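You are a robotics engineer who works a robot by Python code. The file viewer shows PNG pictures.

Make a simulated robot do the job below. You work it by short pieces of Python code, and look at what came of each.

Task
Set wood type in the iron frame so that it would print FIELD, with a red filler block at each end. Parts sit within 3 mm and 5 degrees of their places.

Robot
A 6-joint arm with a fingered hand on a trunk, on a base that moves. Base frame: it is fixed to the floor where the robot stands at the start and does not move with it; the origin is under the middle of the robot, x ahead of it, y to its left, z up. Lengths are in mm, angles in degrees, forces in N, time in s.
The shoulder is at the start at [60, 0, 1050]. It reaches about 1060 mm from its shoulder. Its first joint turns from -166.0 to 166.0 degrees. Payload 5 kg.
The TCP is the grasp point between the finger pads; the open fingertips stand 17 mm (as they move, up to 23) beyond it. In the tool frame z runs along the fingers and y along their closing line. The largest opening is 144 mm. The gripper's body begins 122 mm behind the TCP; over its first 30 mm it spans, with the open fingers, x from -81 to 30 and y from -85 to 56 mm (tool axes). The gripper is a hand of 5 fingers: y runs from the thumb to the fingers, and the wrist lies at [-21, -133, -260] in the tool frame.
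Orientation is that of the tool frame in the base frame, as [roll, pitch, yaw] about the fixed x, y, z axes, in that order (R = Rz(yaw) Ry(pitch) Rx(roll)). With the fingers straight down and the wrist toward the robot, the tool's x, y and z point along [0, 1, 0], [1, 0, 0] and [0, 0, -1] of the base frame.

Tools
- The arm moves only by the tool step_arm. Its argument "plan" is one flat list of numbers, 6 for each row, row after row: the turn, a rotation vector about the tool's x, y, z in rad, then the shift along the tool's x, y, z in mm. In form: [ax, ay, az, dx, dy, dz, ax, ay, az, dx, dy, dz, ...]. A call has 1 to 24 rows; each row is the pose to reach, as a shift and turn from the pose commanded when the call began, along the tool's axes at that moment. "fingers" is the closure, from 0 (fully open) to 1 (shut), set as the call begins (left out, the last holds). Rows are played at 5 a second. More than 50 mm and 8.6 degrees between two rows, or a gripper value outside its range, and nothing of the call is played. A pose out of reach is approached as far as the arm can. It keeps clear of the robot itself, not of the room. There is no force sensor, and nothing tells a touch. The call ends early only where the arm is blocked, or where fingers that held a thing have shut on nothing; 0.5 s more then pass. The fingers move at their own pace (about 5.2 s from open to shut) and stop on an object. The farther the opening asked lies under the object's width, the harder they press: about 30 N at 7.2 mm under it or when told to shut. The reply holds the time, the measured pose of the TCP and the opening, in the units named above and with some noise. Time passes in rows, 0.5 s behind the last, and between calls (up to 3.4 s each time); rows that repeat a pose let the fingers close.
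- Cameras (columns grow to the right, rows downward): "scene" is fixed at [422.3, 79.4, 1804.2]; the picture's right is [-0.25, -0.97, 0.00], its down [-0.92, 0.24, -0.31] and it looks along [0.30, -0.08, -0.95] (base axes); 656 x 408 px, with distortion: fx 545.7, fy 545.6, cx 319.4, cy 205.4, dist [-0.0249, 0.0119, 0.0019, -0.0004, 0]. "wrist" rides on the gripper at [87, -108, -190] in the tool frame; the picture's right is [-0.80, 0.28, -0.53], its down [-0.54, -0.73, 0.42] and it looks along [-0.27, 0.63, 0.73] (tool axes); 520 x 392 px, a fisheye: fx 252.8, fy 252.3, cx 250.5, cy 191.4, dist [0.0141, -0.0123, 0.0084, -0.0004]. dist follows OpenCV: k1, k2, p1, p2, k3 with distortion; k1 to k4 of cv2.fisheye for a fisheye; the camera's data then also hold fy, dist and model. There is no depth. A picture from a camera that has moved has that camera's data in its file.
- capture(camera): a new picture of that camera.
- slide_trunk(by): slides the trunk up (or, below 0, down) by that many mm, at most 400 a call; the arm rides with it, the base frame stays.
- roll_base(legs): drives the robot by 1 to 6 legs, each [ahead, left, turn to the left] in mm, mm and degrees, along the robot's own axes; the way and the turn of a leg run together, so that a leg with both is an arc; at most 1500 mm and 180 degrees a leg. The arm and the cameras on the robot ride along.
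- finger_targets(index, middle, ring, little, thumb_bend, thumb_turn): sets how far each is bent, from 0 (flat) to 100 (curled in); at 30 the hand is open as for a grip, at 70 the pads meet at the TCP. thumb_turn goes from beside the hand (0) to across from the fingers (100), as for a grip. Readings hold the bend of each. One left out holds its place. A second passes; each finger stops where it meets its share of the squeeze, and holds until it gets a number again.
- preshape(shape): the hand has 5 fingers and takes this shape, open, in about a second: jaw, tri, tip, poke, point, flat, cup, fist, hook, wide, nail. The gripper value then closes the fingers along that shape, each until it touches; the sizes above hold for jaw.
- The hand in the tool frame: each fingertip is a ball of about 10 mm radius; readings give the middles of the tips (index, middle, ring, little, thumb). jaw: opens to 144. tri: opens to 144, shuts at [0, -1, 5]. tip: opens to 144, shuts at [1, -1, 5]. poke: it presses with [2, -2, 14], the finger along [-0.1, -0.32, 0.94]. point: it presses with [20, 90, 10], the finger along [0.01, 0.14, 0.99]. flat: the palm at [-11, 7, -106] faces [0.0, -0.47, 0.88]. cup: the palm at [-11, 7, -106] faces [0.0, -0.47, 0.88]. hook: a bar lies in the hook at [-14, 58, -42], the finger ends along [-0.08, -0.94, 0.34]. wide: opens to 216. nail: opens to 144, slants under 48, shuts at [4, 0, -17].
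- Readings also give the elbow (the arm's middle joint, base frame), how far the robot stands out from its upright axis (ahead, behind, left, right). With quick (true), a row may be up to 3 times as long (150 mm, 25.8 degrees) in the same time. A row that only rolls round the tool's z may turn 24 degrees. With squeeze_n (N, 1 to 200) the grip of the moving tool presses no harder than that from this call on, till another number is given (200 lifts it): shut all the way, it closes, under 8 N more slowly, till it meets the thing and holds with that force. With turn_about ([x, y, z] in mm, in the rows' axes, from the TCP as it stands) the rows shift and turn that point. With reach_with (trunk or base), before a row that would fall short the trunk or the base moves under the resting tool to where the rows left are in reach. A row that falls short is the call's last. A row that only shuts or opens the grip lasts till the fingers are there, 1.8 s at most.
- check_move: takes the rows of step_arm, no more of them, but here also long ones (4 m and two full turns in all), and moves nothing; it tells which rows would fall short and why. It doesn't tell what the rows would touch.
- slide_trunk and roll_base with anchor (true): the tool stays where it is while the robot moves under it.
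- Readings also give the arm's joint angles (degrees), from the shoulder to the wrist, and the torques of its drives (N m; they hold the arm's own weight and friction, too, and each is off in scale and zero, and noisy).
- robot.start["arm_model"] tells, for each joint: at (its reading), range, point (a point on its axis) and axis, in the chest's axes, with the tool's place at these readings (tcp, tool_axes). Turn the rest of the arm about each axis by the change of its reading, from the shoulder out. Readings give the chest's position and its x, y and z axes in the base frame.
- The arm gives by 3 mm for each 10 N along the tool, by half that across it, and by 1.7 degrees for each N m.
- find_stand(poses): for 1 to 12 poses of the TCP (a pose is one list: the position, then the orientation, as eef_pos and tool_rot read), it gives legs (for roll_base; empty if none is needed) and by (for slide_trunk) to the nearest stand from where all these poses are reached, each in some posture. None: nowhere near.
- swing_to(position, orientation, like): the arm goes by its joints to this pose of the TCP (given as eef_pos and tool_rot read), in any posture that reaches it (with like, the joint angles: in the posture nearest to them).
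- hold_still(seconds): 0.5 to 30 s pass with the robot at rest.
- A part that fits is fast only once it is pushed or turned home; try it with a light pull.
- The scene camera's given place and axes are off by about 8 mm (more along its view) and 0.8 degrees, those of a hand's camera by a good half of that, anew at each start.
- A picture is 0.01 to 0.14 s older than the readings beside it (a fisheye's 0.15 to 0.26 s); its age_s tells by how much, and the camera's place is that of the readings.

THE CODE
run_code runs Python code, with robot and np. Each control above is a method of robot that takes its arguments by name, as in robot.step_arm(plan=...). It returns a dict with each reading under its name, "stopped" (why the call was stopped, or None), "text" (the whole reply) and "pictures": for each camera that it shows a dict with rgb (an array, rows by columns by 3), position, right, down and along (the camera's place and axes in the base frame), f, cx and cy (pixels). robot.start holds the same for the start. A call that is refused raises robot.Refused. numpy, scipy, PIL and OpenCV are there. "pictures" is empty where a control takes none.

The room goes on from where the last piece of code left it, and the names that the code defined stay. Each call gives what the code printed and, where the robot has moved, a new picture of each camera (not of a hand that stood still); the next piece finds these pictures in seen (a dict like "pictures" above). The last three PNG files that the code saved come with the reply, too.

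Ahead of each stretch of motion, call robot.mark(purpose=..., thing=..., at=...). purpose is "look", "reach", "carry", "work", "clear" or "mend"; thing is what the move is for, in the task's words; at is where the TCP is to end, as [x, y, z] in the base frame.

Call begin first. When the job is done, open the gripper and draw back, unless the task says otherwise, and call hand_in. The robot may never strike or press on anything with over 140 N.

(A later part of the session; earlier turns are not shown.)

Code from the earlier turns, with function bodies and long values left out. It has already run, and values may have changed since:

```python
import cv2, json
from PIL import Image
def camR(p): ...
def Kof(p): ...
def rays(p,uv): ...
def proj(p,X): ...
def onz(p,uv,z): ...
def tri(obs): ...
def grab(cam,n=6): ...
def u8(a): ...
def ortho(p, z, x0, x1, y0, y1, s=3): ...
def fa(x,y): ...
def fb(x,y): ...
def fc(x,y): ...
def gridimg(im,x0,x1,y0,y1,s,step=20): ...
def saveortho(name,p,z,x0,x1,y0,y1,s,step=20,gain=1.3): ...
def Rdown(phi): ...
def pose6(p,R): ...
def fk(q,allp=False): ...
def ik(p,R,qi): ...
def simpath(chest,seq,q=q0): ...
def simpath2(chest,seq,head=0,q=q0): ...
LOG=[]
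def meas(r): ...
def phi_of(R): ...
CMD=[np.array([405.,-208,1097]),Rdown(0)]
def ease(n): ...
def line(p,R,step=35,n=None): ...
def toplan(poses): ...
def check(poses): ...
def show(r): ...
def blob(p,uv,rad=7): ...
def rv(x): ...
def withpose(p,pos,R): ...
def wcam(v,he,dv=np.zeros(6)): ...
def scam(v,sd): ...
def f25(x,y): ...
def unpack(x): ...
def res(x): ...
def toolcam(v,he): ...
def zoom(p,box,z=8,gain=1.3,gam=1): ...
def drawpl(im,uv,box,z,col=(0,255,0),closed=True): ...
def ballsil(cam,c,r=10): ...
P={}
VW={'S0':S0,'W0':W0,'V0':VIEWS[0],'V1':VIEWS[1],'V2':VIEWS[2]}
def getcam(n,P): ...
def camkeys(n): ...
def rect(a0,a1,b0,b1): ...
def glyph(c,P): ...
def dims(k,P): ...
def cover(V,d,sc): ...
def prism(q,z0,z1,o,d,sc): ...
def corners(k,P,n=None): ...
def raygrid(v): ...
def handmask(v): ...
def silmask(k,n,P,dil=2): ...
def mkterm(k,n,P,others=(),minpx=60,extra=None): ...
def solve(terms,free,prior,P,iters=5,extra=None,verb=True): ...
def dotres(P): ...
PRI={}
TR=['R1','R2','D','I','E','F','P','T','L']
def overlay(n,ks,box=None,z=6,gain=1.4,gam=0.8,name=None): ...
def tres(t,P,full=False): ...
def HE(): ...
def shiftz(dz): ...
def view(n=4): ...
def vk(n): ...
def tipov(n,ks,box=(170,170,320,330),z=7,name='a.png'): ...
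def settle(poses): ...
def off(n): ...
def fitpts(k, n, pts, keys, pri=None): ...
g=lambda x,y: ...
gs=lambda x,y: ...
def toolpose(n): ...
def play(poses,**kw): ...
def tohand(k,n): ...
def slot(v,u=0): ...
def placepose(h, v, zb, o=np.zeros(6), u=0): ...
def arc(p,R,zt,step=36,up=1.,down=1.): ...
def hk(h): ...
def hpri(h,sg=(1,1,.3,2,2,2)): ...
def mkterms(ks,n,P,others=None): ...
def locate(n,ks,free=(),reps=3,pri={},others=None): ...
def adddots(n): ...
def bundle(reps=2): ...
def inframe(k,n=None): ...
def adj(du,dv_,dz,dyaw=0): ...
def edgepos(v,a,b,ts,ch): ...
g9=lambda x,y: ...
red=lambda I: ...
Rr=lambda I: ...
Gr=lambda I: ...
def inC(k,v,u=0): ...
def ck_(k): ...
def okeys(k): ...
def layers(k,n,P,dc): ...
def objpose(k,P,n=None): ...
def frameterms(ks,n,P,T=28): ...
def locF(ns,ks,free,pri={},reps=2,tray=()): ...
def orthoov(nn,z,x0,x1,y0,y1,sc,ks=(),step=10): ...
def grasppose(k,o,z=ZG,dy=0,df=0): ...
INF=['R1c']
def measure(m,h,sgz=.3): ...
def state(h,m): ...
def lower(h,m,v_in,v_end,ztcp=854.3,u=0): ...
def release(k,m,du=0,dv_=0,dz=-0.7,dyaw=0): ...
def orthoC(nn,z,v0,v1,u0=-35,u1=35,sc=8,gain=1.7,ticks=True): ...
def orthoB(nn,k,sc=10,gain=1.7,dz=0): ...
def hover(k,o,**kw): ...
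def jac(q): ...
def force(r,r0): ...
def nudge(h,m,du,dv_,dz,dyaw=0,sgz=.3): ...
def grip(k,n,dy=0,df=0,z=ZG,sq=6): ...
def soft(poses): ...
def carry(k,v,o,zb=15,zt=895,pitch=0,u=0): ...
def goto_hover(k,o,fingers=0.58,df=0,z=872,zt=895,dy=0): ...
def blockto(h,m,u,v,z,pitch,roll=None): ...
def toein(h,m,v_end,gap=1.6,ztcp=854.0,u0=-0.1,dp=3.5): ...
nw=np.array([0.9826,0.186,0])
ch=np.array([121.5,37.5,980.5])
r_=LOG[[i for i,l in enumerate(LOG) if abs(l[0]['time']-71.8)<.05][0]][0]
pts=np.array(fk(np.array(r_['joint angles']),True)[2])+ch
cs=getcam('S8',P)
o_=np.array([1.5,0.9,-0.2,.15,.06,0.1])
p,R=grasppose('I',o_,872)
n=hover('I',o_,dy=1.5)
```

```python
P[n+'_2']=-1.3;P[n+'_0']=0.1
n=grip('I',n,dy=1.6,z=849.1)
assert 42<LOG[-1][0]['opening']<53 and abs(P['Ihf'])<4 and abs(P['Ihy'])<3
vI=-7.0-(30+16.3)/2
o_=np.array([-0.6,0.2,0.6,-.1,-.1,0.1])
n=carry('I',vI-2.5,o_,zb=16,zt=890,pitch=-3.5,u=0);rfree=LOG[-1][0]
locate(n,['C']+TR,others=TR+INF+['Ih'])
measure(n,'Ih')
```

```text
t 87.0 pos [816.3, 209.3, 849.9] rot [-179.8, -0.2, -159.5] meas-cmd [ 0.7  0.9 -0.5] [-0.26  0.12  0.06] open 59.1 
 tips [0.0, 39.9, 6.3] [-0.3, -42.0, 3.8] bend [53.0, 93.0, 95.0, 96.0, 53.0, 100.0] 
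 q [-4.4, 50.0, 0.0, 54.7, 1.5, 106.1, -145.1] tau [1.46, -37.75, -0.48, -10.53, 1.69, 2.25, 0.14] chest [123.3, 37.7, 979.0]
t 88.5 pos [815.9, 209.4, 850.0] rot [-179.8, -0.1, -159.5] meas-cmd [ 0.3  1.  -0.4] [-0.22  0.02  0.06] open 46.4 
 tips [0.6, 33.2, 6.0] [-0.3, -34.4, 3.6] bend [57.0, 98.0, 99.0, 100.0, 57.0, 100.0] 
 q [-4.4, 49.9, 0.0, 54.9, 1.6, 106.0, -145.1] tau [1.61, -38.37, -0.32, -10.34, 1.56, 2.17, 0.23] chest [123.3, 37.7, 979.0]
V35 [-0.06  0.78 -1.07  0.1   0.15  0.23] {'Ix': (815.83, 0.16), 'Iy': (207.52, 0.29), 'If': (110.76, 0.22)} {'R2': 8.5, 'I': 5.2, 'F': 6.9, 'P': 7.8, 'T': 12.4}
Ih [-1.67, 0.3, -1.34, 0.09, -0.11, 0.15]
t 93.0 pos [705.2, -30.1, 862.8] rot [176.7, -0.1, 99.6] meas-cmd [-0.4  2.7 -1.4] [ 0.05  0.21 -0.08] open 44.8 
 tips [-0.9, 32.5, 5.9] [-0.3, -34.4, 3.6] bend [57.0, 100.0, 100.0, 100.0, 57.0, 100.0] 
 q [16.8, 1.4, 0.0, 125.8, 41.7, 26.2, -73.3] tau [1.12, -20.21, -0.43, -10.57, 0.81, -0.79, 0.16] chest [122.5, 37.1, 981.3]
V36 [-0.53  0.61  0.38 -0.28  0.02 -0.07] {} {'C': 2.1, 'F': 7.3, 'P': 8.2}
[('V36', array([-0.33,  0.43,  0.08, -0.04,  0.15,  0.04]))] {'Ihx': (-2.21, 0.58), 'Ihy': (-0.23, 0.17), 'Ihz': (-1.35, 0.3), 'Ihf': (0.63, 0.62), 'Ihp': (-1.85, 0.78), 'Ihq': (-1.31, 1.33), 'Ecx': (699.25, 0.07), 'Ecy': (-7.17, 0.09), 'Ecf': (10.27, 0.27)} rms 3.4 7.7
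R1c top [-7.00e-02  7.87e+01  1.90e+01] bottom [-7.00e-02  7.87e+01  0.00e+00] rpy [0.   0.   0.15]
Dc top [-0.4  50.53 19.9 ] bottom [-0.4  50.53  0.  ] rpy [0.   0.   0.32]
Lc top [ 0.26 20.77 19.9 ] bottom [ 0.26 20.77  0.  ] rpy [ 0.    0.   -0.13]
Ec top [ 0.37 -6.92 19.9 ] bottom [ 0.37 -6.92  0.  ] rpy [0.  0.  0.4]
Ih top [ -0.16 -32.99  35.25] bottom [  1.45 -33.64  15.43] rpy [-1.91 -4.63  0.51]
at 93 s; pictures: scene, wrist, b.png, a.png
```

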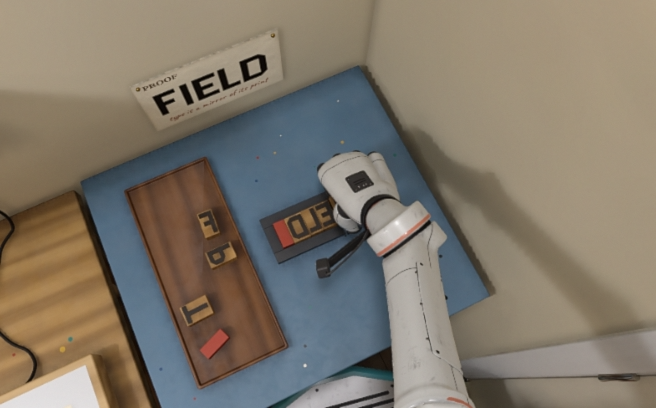

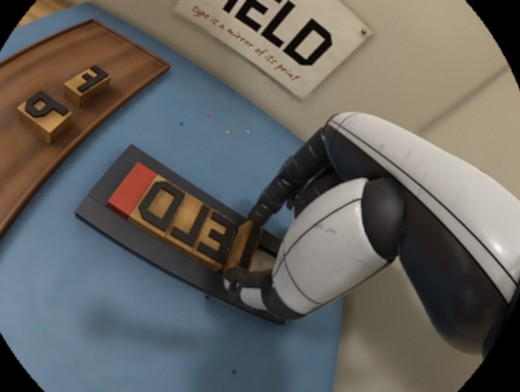

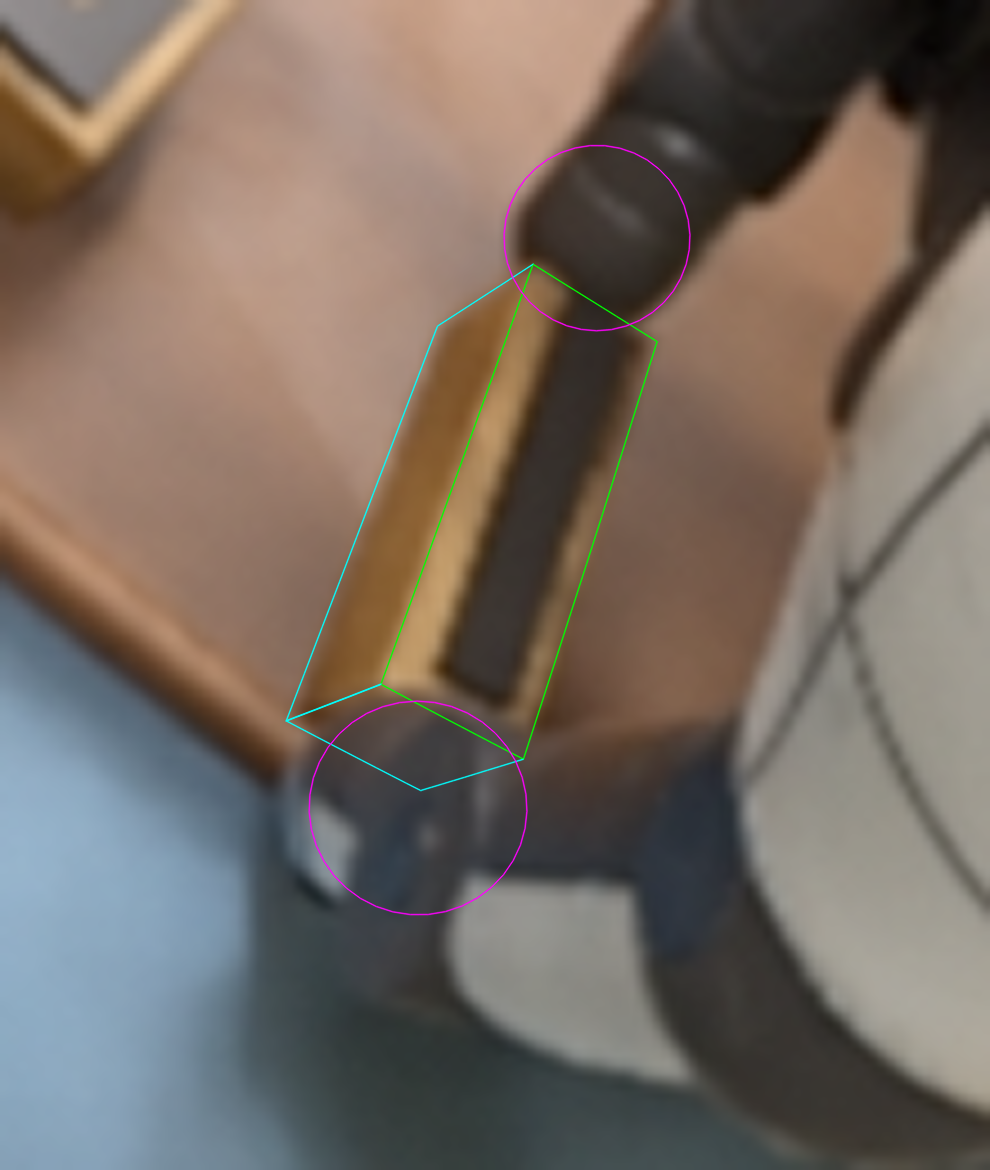

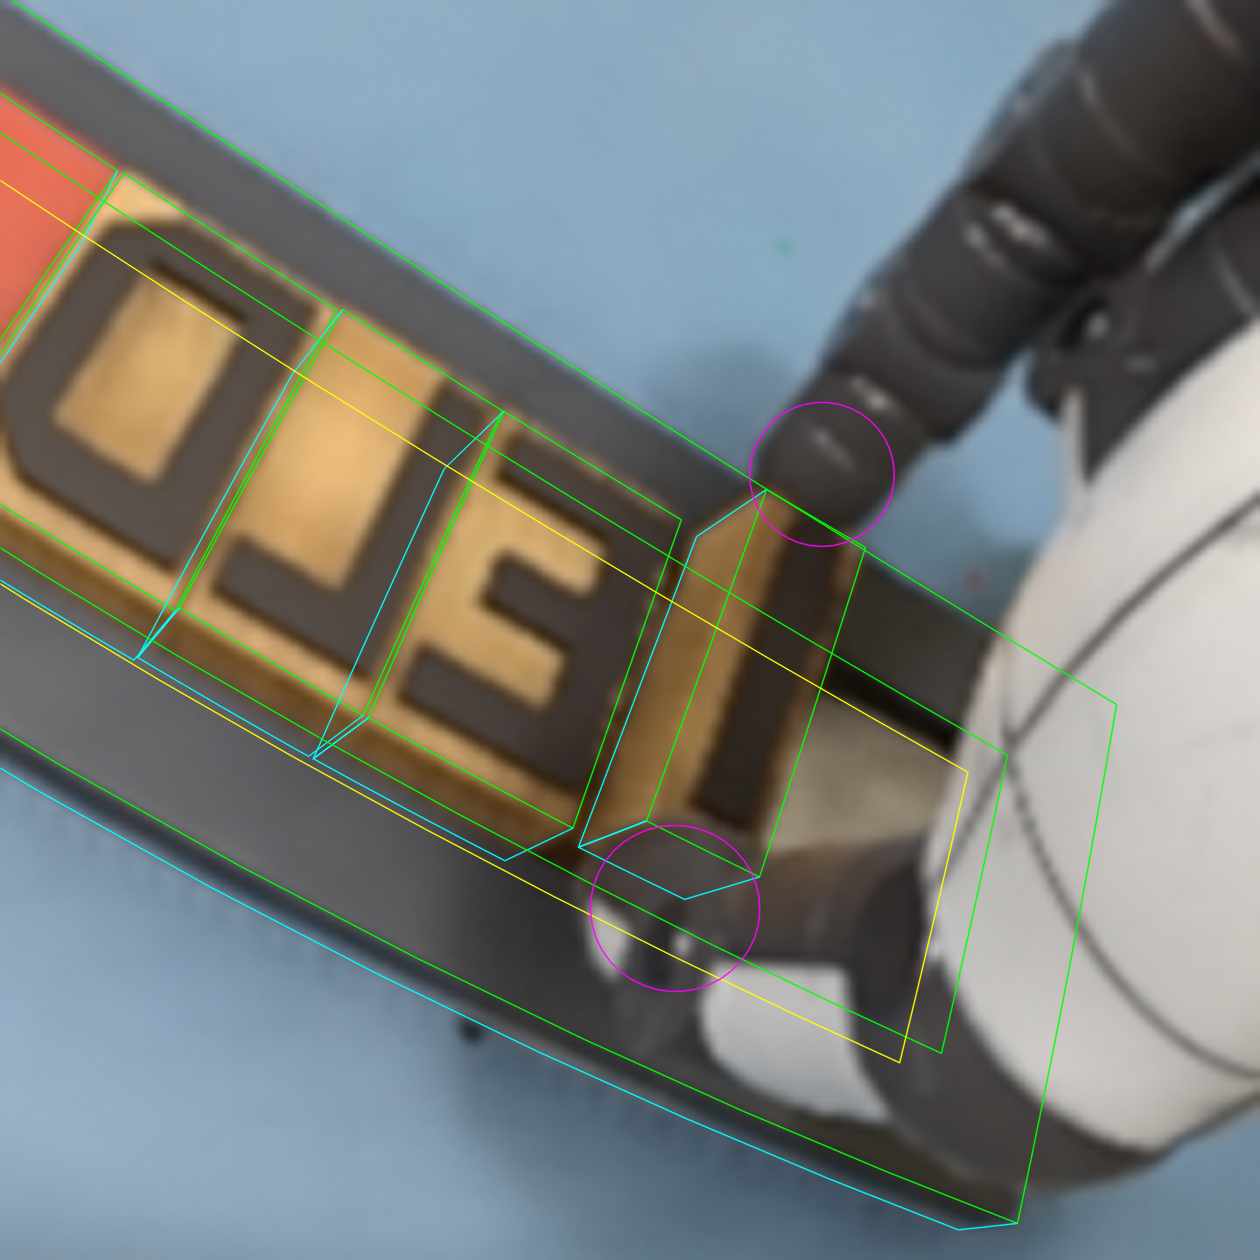

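```python
P.update(Ihq=-0.6,Ihp=-0.7)
locF([n],INF+['Ih'],hk('Ih'),pri=hpri('Ih',(.6,1,.2,1,.6,.4)))
n=toein('Ih',n,-30.05,u0=0.0)
```

```text
[('V36', array([-0.33,  0.43,  0.08, -0.04,  0.15,  0.04]))] {'Ihx': (-2.19, 0.37), 'Ihy': (-0.23, 0.13), 'Ihz': (-1.35, 0.2), 'Ihf': (0.35, 0.4), 'Ihp': (-0.98, 0.5), 'Ihq': (-0.68, 0.38)} rms 3.4 7.7
R1c top [-7.00e-02  7.87e+01  1.90e+01] bottom [-7.00e-02  7.87e+01  0.00e+00] rpy [0.   0.   0.15]
Dc top [-0.4  50.53 19.9 ] bottom [-0.4  50.53  0.  ] rpy [0.   0.   0.32]
Lc top [ 0.26 20.77 19.9 ] bottom [ 0.26 20.77  0.  ] rpy [ 0.    0.   -0.13]
Ec top [ 0.37 -6.92 19.9 ] bottom [ 0.37 -6.92  0.  ] rpy [0.  0.  0.4]
Ih top [ -0.13 -33.    35.24] bottom [  1.26 -33.34  15.39] rpy [-1.   -4.01  0.21]
t 95.1 pos [707.1, -28.9, 852.4] rot [179.8, 0.1, 99.4] meas-cmd [ 2.1  0.5 -1.5] [-0.05 -0.21 -0.07] open 44.4 
 tips [-0.9, 32.5, 5.9] [-0.5, -34.9, 3.7] bend [57.0, 100.0, 100.0, 100.0, 58.0, 100.0] 
 q [15.5, 3.4, 0.0, 124.1, 33.7, 26.6, -65.2] tau [1.07, -20.95, -0.93, -10.69, 0.61, -0.92, 0.2] chest [122.5, 37.1, 981.3]
force [ 1.4  0.4 -1.3]
[('V37', array([-0.71, -0.31, -0.63, -0.2 , -0.18,  0.18]))] {'Ihx': (-3.07, 0.69), 'Ihy': (-0.38, 0.18), 'Ihz': (-1.37, 0.3), 'Ihf': (2.17, 0.86), 'Ihp': (0.0, 1.55), 'Ihq': (-0.76, 1.72), 'Ecx': (699.33, 0.07), 'Ecy': (-7.21, 0.08), 'Ecf': (9.96, 0.24)} rms 3.6 7.7
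R1c top [-7.00e-02  7.87e+01  1.90e+01] bottom [-7.00e-02  7.87e+01  0.00e+00] rpy [0.   0.   0.15]
Dc top [-0.4  50.53 19.9 ] bottom [-0.4  50.53  0.  ] rpy [0.   0.   0.32]
Lc top [ 0.26 20.77 19.9 ] bottom [ 0.26 20.77  0.  ] rpy [ 0.    0.   -0.13]
Ec top [ 0.44 -6.98 19.9 ] bottom [ 0.44 -6.98  0.  ] rpy [0.   0.   0.09]
Ih top [ -1.55 -30.32  24.3 ] bottom [ -1.24 -30.4    4.4 ] rpy [-0.27 -0.89  1.96]
at 95 s; pictures: scene, wrist, a.png
```

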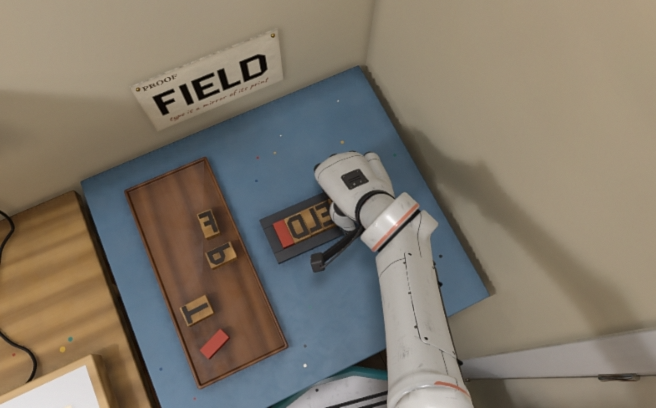

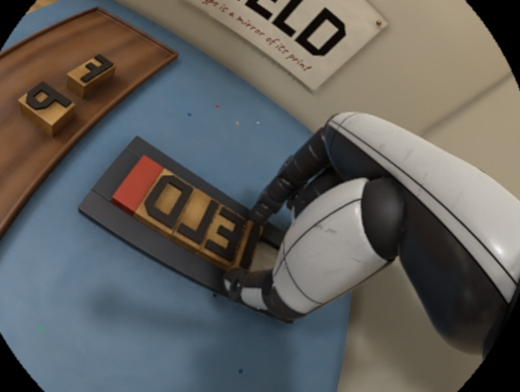

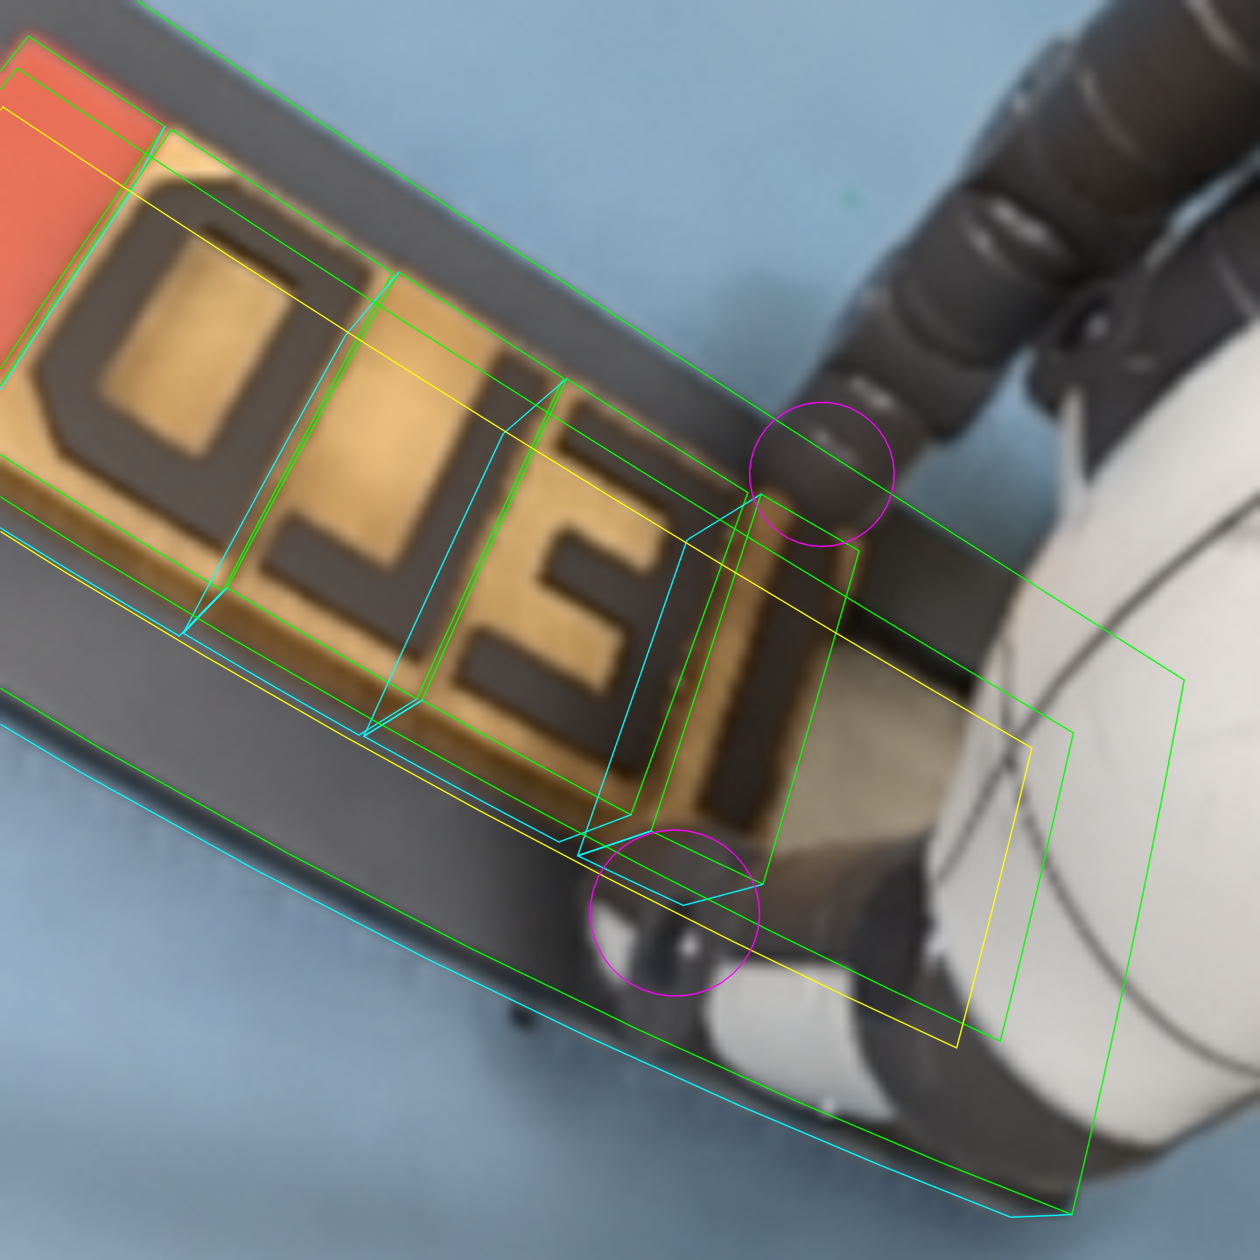

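```python
n=release('I',n,du=0.3,dv_=0.0,dz=0.0,dyaw=-1.0)
Image.fromarray(orthoC(n,P['Cb']+19.7,-50,100,sc=8)).save('b.png')
tp=np.array([P['Fx'],P['Fy'],0]);print(((corners('P',P)[:4]-tp)@rv([0,0,P['Ff']])).round(1))
```

```text
t 95.9 pos [706.0, -28.3, 853.9] rot [180.0, 0.1, 98.4] meas-cmd [0.7 1.  0. ] [-0.09 -0.01 -0.07] open 49.7 
 tips [0.5, 35.5, 6.4] [-0.9, -37.7, 4.6] bend [55.0, 100.0, 100.0, 100.0, 56.0, 100.0] 
 q [15.2, 3.3, 0.0, 124.1, 32.6, 25.9, -62.7] tau [1.62, -21.43, -0.55, -10.36, 0.69, -1.14, 0.13] chest [122.6, 37.1, 981.3]
[('V38', array([ 0.2 , -0.04, -0.22, -0.12, -0.11,  0.17]))] {'R1cx': (684.18, 0.08), 'R1cy': (77.07, 0.09), 'R1cf': (10.06, 0.14), 'Dcx': (688.63, 0.09), 'Dcy': (49.27, 0.12), 'Dcf': (10.13, 0.17), 'Lcx': (694.53, 0.11), 'Lcy': (20.11, 0.15), 'Lcf': (9.99, 0.24), 'Ecx': (699.32, 0.11), 'Ecy': (-7.18, 0.16), 'Ecf': (9.76, 0.22), 'Icx': (703.27, 0.3), 'Icy': (-29.98, 0.21), 'Icf': (10.93, 0.45)} rms 3.7 6.8
R1c top [-4.000e-02  7.865e+01  1.900e+01] bottom [-4.000e-02  7.865e+01  0.000e+00] rpy [0.   0.   0.19]
Dc top [-0.42 50.51 19.9 ] bottom [-0.42 50.51  0.  ] rpy [0.   0.   0.26]
Lc top [ 0.4  20.77 19.9 ] bottom [ 0.4  20.77  0.  ] rpy [0.   0.   0.12]
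Ec top [ 0.43 -6.94 19.9 ] bottom [ 0.43 -6.94  0.  ] rpy [ 0.    0.   -0.11]
Ic top [  0.42 -30.08  19.9 ] bottom [  0.42 -30.08   0.  ] rpy [0.   0.   1.06]
[[-47.5 -25.2 848. ]
 [-50.2  23.5 848. ]
 [-81.3  21.8 848. ]
 [-78.6 -26.9 848. ]]
at 96 s; pictures: scene, wrist, a.png, b.png
```

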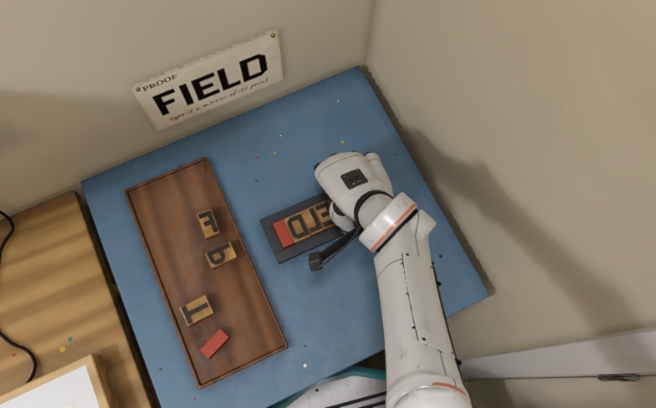

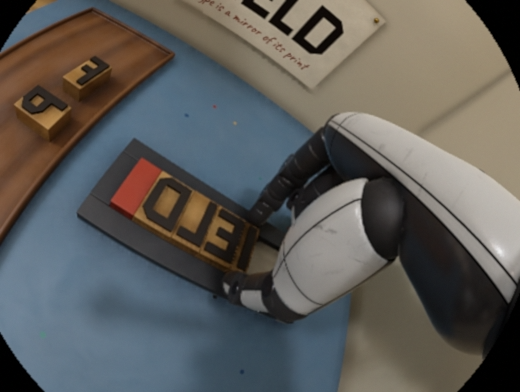

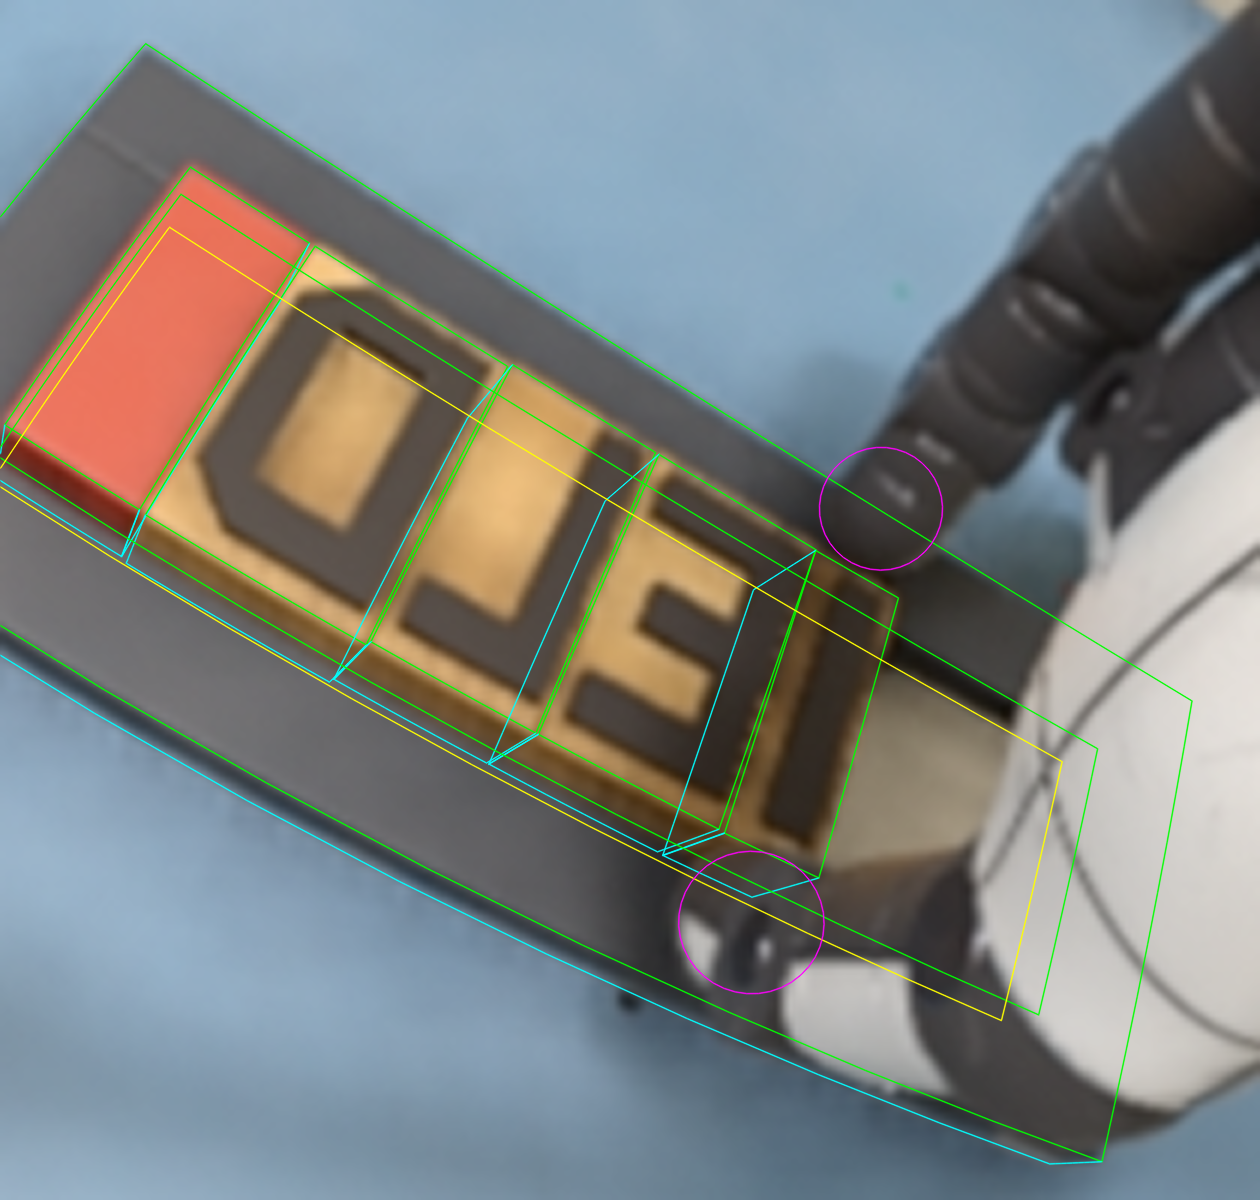

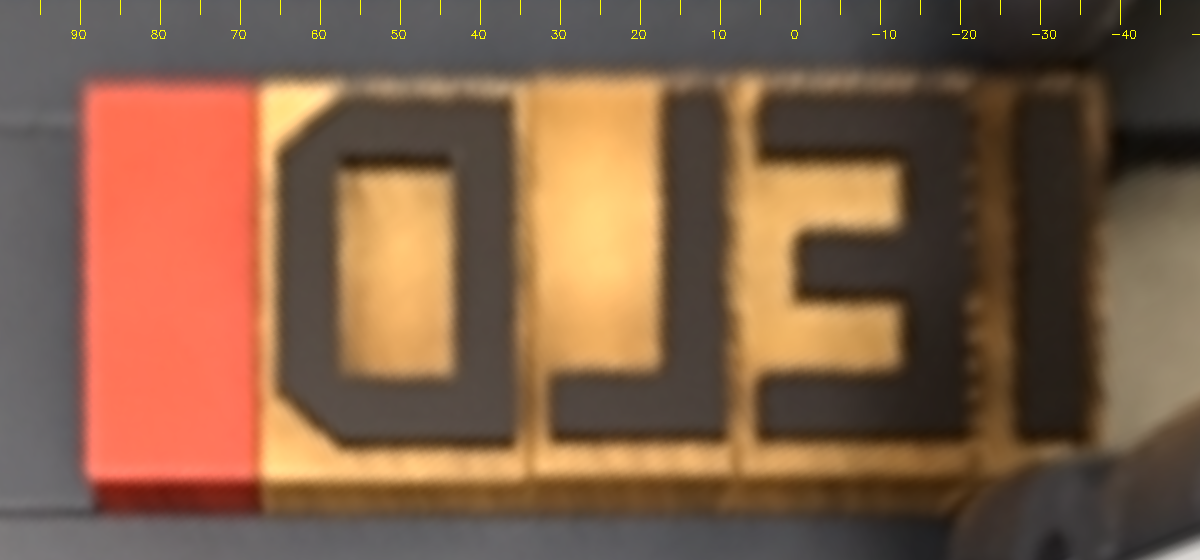

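```python
o_=np.array([0.5,0.3,0.2,-.15,-.1,0.0])
n=hover('F',o_,fingers=0.61,dy=4.3,z=868,zt=890)
VW['S10']=grab('scene',6)
# thumb position from its picture: compare with views whose grip width is known
def thumbshift(a,b,box=(222,272,262,308)):
    x0,y0,x1,y1=box;f=lambda v:cv2.GaussianBlur(np.log(np.asarray(VW[v]['rgb'],np.float32).mean(2)+10),(0,0),0.8)
    A=cv2.resize(f(a)[y0+4:y1-2,x0+6:x1+4],None,fx=5,fy=5,interpolation=cv2.INTER_CUBIC);B=cv2.resize(f(b)[y0-8:y1+10,x0-6:x1+16],None,fx=5,fy=5,interpolation=cv2.INTER_CUBIC)
    c=cv2.matchTemplate(B,A,cv2.TM_CCOEFF_NORMED);i,j=np.unravel_index(c.argmax(),c.shape);return round(j/5-12,1),round(i/5-12,1),round(float(c.max()),2)
for x in('V16','V21','V31','V27','V34',n): print(x,VW[x]['tips'][1],thumbshift('V36',x))
```

```text
t 99.1 pos [741.8, 209.4, 866.5] rot [-179.8, -0.2, 97.7] meas-cmd [ 0.8  3.1 -1.3] [0.17 0.22 0.14] open 54.8 
 tips [-1.1, 38.2, 6.2] [-0.4, -38.8, 5.0] bend [54.0, 93.0, 95.0, 96.0, 55.0, 100.0] 
 q [-16.7, 8.1, 0.0, 116.0, -21.2, 23.3, 15.9] tau [1.18, -23.86, -0.77, -11.12, -0.2, -2.45, 0.15] chest [121.9, 39.6, 980.8]
V39 [ 1.67 -0.49  0.42 -0.13 -0.09  0.3 ] {} {'F': 5.9, 'P': 5.8, 'T': 11.8, 'C': 8.0}
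V39 [ 1.69 -0.41  0.58 -0.1  -0.1   0.31] {'Fx': (737.44, 0.14), 'Fy': (206.22, 0.1), 'Ff': (8.33, 0.27)} {'F': 5.5, 'P': 5.9, 'T': 11.6, 'C': 8.0}
V16 [-1.2, -34.1, 4.1] (np.float64(1.0), np.float64(0.0), 0.99)
V21 [0.2, -34.7, 3.7] (np.float64(-0.2), np.float64(0.2), 1.0)
V31 [0.5, -34.8, 3.9] (np.float64(0.0), np.float64(1.0), 0.99)
V27 [-0.1, -42.1, 4.3] (np.float64(-0.6), np.float64(6.6), 0.94)
V34 [-0.3, -42.0, 3.8] (np.float64(-1.2), np.float64(6.0), 0.94)
V39 [-0.4, -38.8, 5.0] (np.float64(-0.6), np.float64(4.0), 0.96)
at 99 s; pictures: scene, wrist, a.png
```

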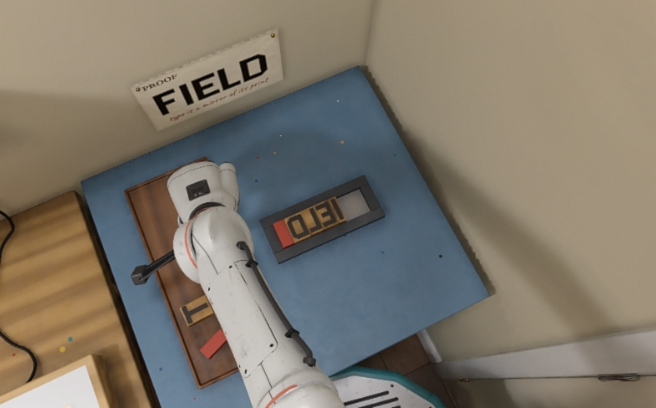

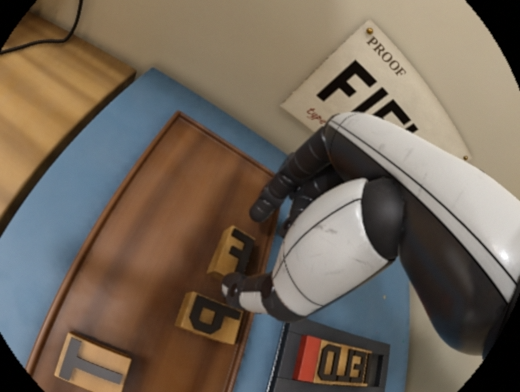

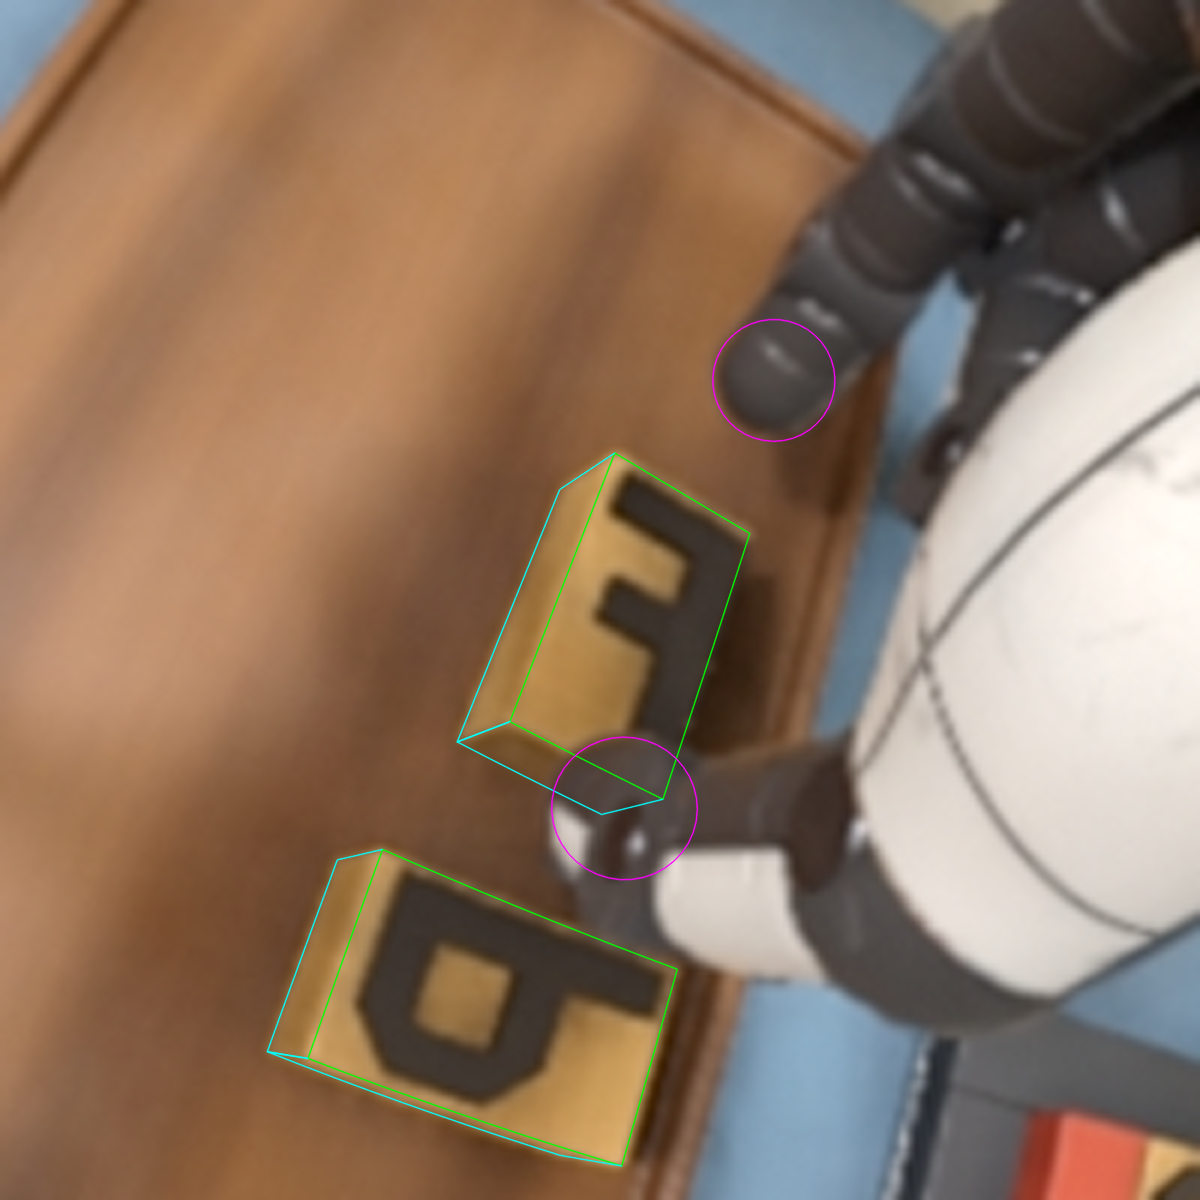

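```python
P['Ff']=7.75;o_=off(n);o_[2]=0.2
rows=[grasppose('F',o_,z,dy) for z,dy in((863,5.0),(857,5.3),(853,6.5),(849.1,7.7))]
r=play(settle(rows));show(r);print(force(r,LOG[-2][0]))
p,R=CMD
r=play([(p,R),(p+[0,0,0.01],R)],fingers=1.0,squeeze_n=6);show(r);m=n;n=view(6)
for i,q in enumerate(vk(n)): P[q]=o_[i];PRI[q]=(P[q],PRI[q][1]*(1.5 if i!=2 else 0.8))
t_=grasppose('F',np.zeros(6),0,5.5)[0];P['Fx'],P['Fy']=t_[:2]
locate(n,TR+['C'],ck_('F')+ck_('P'),others=TR+INF);tohand('F',n);tipov(n,['F','P'],box=(170,190,300,360),z=7,name='b.png')
assert 42<LOG[-1][0]['opening']<53 and abs(P['Fhf'])<5 and abs(P['Fhy'])<3
vF=-30.0-(16.2+28)/2
o_=np.array([-0.4,0.2,0.1,-.1,0,0.1])
n=carry('F',vF-2.5,o_,zb=16,zt=890,pitch=-3.5,u=-0.5);rfree=LOG[-1][0]
locate(n,['C']+TR,others=TR+INF+['Fh'])
measure(n,'Fh')
```

```text
t 100.4 pos [745.4, 210.3, 848.4] rot [-179.7, -0.2, 97.3] meas-cmd [ 2.   2.7 -0.5] [ 0.16  0.32 -0.14] open 54.8 
 tips [-1.1, 38.2, 6.2] [-0.4, -38.8, 5.0] bend [54.0, 93.0, 95.0, 96.0, 55.0, 100.0] 
 q [-16.9, 10.1, 0.0, 116.4, -23.8, 20.8, 20.3] tau [1.55, -24.45, -0.68, -10.89, -0.15, -2.29, 0.13] chest [121.9, 39.7, 980.8]
[ 1.5  0.3 -1.2]
t 101.8 pos [745.4, 210.3, 848.5] rot [-179.7, -0.1, 97.3] meas-cmd [ 2.   2.7 -0.4] [ 0.06  0.31 -0.14] open 44.9 
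 tips [-0.4, 32.3, 5.8] [0.0, -34.7, 3.7] bend [57.0, 98.0, 99.0, 100.0, 58.0, 100.0] 
 q [-16.9, 10.1, 0.0, 116.4, -23.8, 20.8, 20.4] tau [1.6, -24.48, -0.58, -10.95, -0.05, -2.29, 0.11] chest [121.9, 39.7, 980.8]
V40 [ 1.49 -0.43 -0.46 -0.12 -0.08 -0.03] {'Fx': (743.3, 0.19), 'Fy': (207.29, 0.15), 'Ff': (7.93, 0.25), 'Px': (673.51, 0.11), 'Py': (196.16, 0.12), 'Pf': (100.73, 0.15)} {'F': 5.5, 'P': 6.2, 'T': 11.1, 'C': 6.0}
Fh [-1.56, 0.29, -0.45, 0.52, 0.13, 0.06]
t 105.1 pos [709.5, -52.5, 864.1] rot [176.9, -0.2, 99.4] meas-cmd [1.  2.  0.3] [0.1  0.42 0.15] open 44.4 
 tips [-0.4, 32.3, 5.8] [0.0, -34.7, 3.7] bend [57.0, 100.0, 100.0, 100.0, 58.0, 100.0] 
 q [19.6, 2.9, 0.0, 124.3, 42.5, 28.2, -76.7] tau [1.25, -21.31, -0.74, -10.39, 0.89, -0.53, 0.07] chest [120.7, 37.4, 980.4]
V41 [-1.01  1.07  0.84 -0.03  0.05  0.15] {} {'C': 2.5, 'P': 8.7}
[('V41', array([-0.75,  0.99,  0.7 ,  0.01,  0.26,  0.21]))] {'Fhx': (-1.71, 0.19), 'Fhy': (0.22, 0.14), 'Fhz': (-0.43, 0.29), 'Fhf': (0.43, 0.24), 'Fhp': (-0.16, 0.44), 'Fhq': (-0.64, 0.48), 'Icx': (703.07, 0.18), 'Icy': (-30.2, 0.11), 'Icf': (10.57, 0.29)} rms 3.5 7.0
R1c top [-4.000e-02  7.865e+01  1.900e+01] bottom [-4.000e-02  7.865e+01  0.000e+00] rpy [0.   0.   0.19]
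Dc top [-0.42 50.51 19.9 ] bottom [-0.42 50.51  0.  ] rpy [0.   0.   0.26]
Lc top [ 0.4  20.77 19.9 ] bottom [ 0.4  20.77  0.  ] rpy [0.   0.   0.12]
Ec top [ 0.43 -6.94 19.9 ] bottom [ 0.43 -6.94  0.  ] rpy [ 0.    0.   -0.11]
Ic top [  0.19 -30.26  19.9 ] bottom [  0.19 -30.26   0.  ] rpy [0.   0.   0.71]
Fh top [ -0.84 -53.83  36.42] bottom [  0.51 -53.87  16.57] rpy [-0.1  -3.88  0.02]
at 105 s; pictures: scene, wrist, b.png, a.png
```

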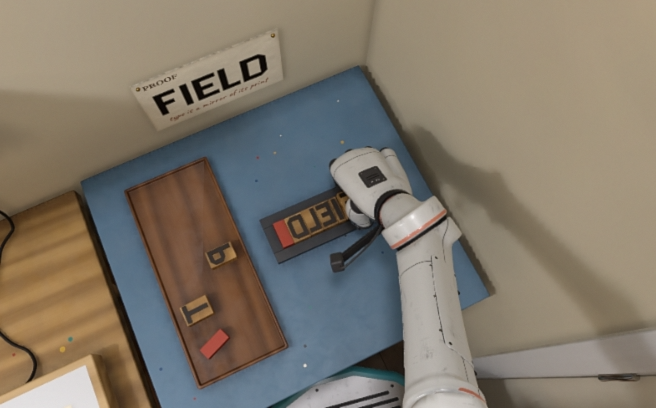

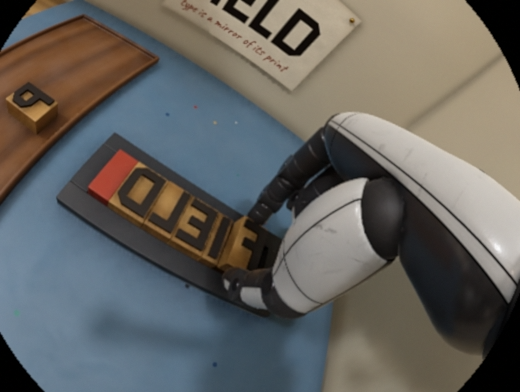

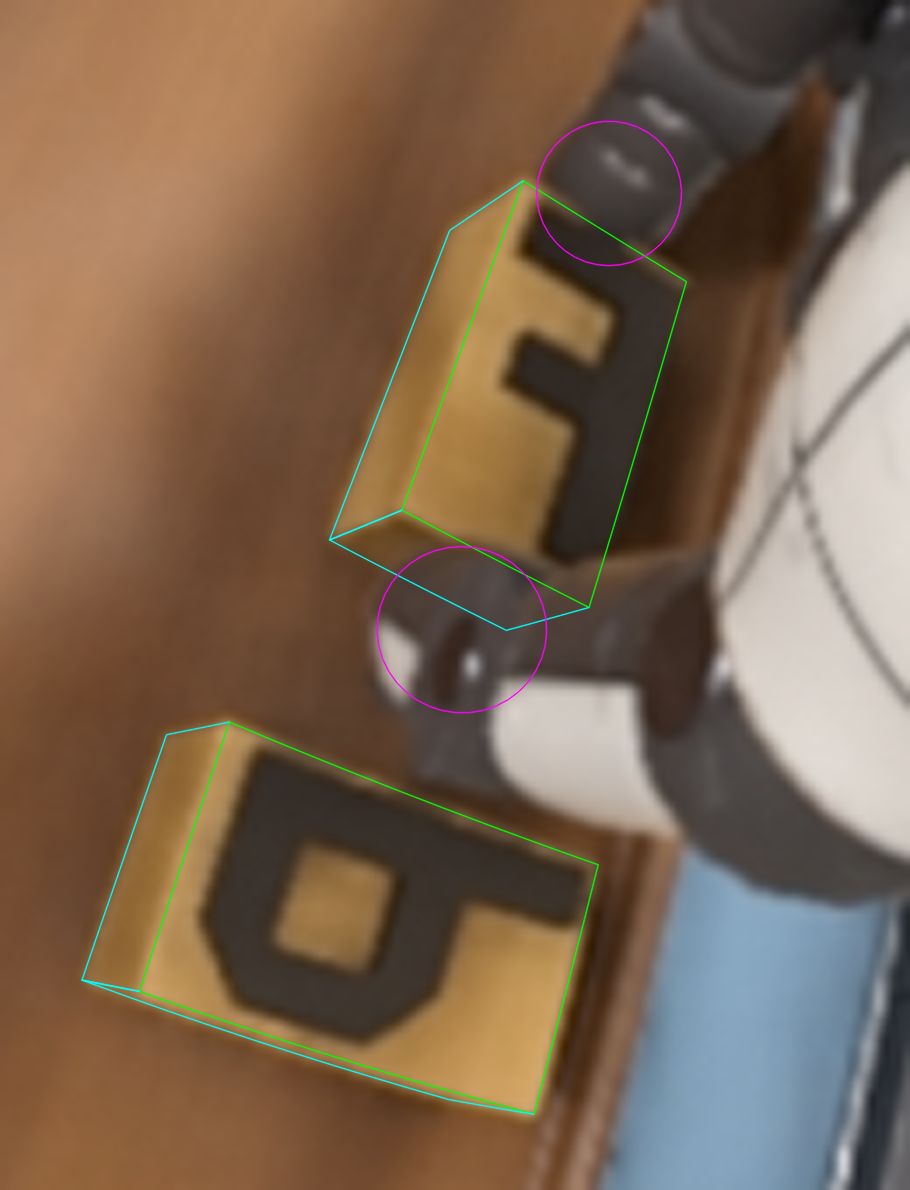

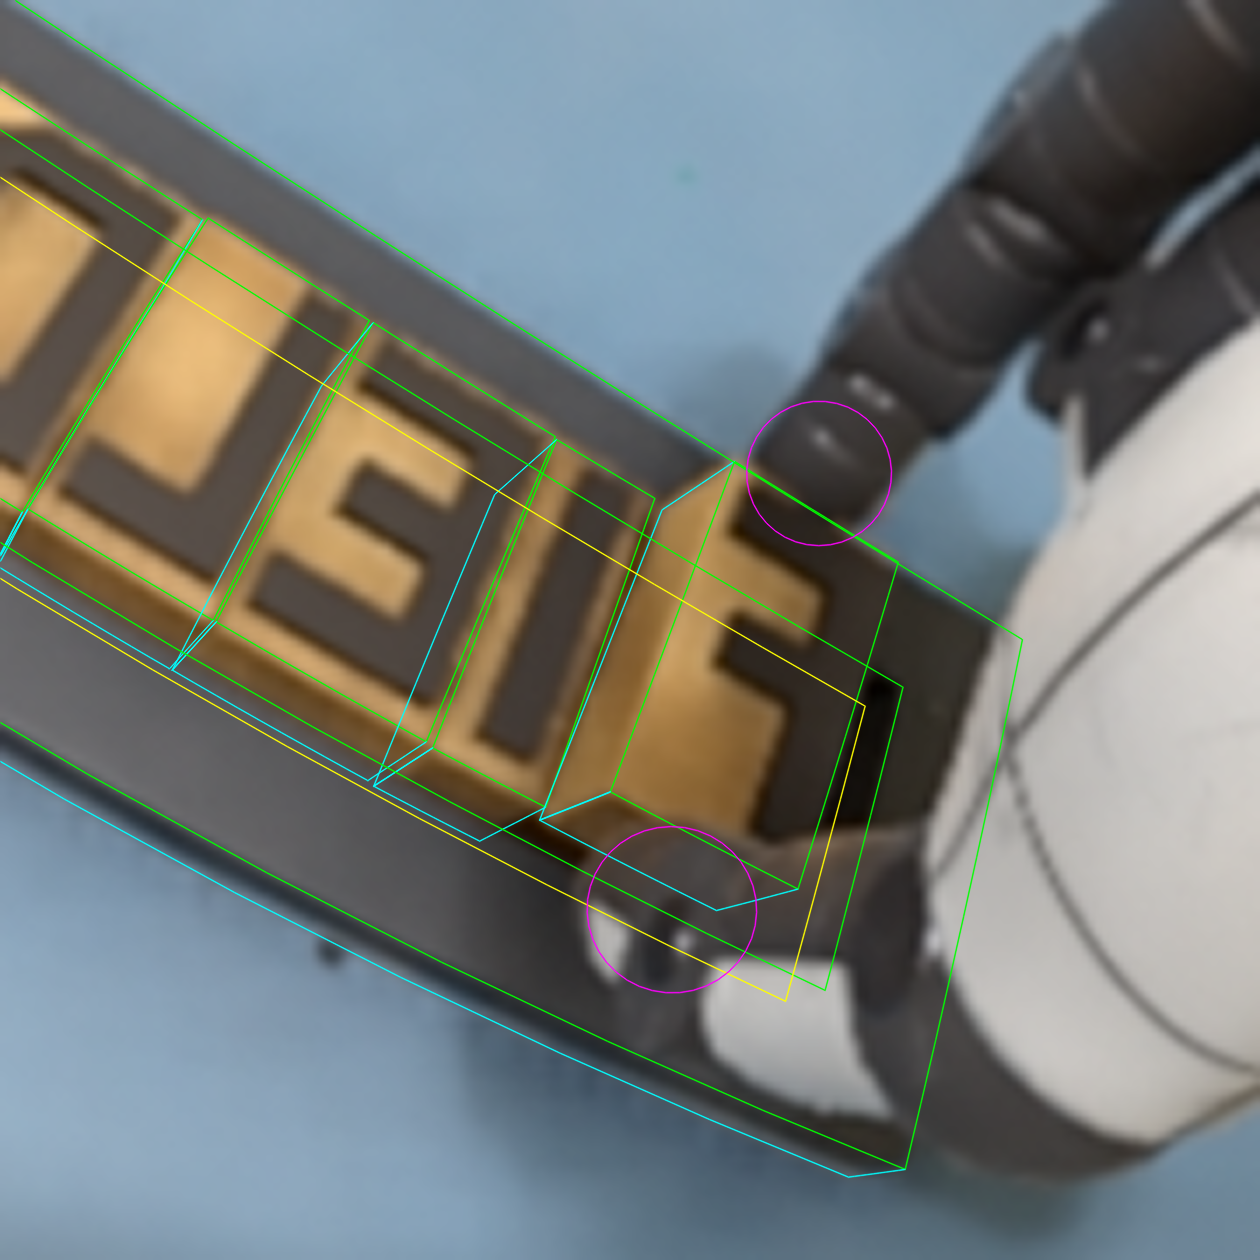

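```python
n=toein('Fh',n,-51.2,gap=2.6,u0=0.1)
```

```text
t 106.8 pos [709.2, -51.2, 852.4] rot [-179.9, 0.2, 99.4] meas-cmd [ 0.4  0.4 -0.9] [-0.21  0.07  0.17] open 44.4 
 tips [0.3, 33.3, 6.1] [0.0, -34.7, 3.7] bend [57.0, 100.0, 100.0, 100.0, 58.0, 100.0] 
 q [18.2, 4.9, 0.0, 122.2, 33.9, 28.5, -68.2] tau [1.3, -22.68, -0.55, -10.15, 0.67, -0.85, 0.21] chest [120.8, 37.4, 980.4]
force [ 2.   0.3 -1.6]
[('V42', array([-0.9 , -1.58,  0.87,  0.21,  0.05,  0.29]))] {'Fhx': (-1.38, 0.19), 'Fhy': (0.15, 0.16), 'Fhz': (-0.42, 0.29), 'Fhf': (0.96, 0.39), 'Fhp': (0.25, 0.93), 'Fhq': (-1.24, 0.51), 'Icx': (704.03, 0.34), 'Icy': (-34.21, 0.14), 'Icf': (10.26, 0.39)} rms 4.2 15.8
R1c top [-4.000e-02  7.865e+01  1.900e+01] bottom [-4.000e-02  7.865e+01  0.000e+00] rpy [0.   0.   0.19]
Dc top [-0.42 50.51 19.9 ] bottom [-0.42 50.51  0.  ] rpy [0.   0.   0.26]
Lc top [ 0.4  20.77 19.9 ] bottom [ 0.4  20.77  0.  ] rpy [0.   0.   0.12]
Ec top [ 0.43 -6.94 19.9 ] bottom [ 0.43 -6.94  0.  ] rpy [ 0.    0.   -0.11]
Ic top [  0.44 -34.38  19.9 ] bottom [  0.44 -34.38   0.  ] rpy [0.   0.   0.39]
Fh top [ -0.33 -53.56  26.11] bottom [  0.09 -53.4    6.21] rpy [ 0.44 -1.23  0.59]
at 107 s; pictures: scene, wrist, a.png
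```

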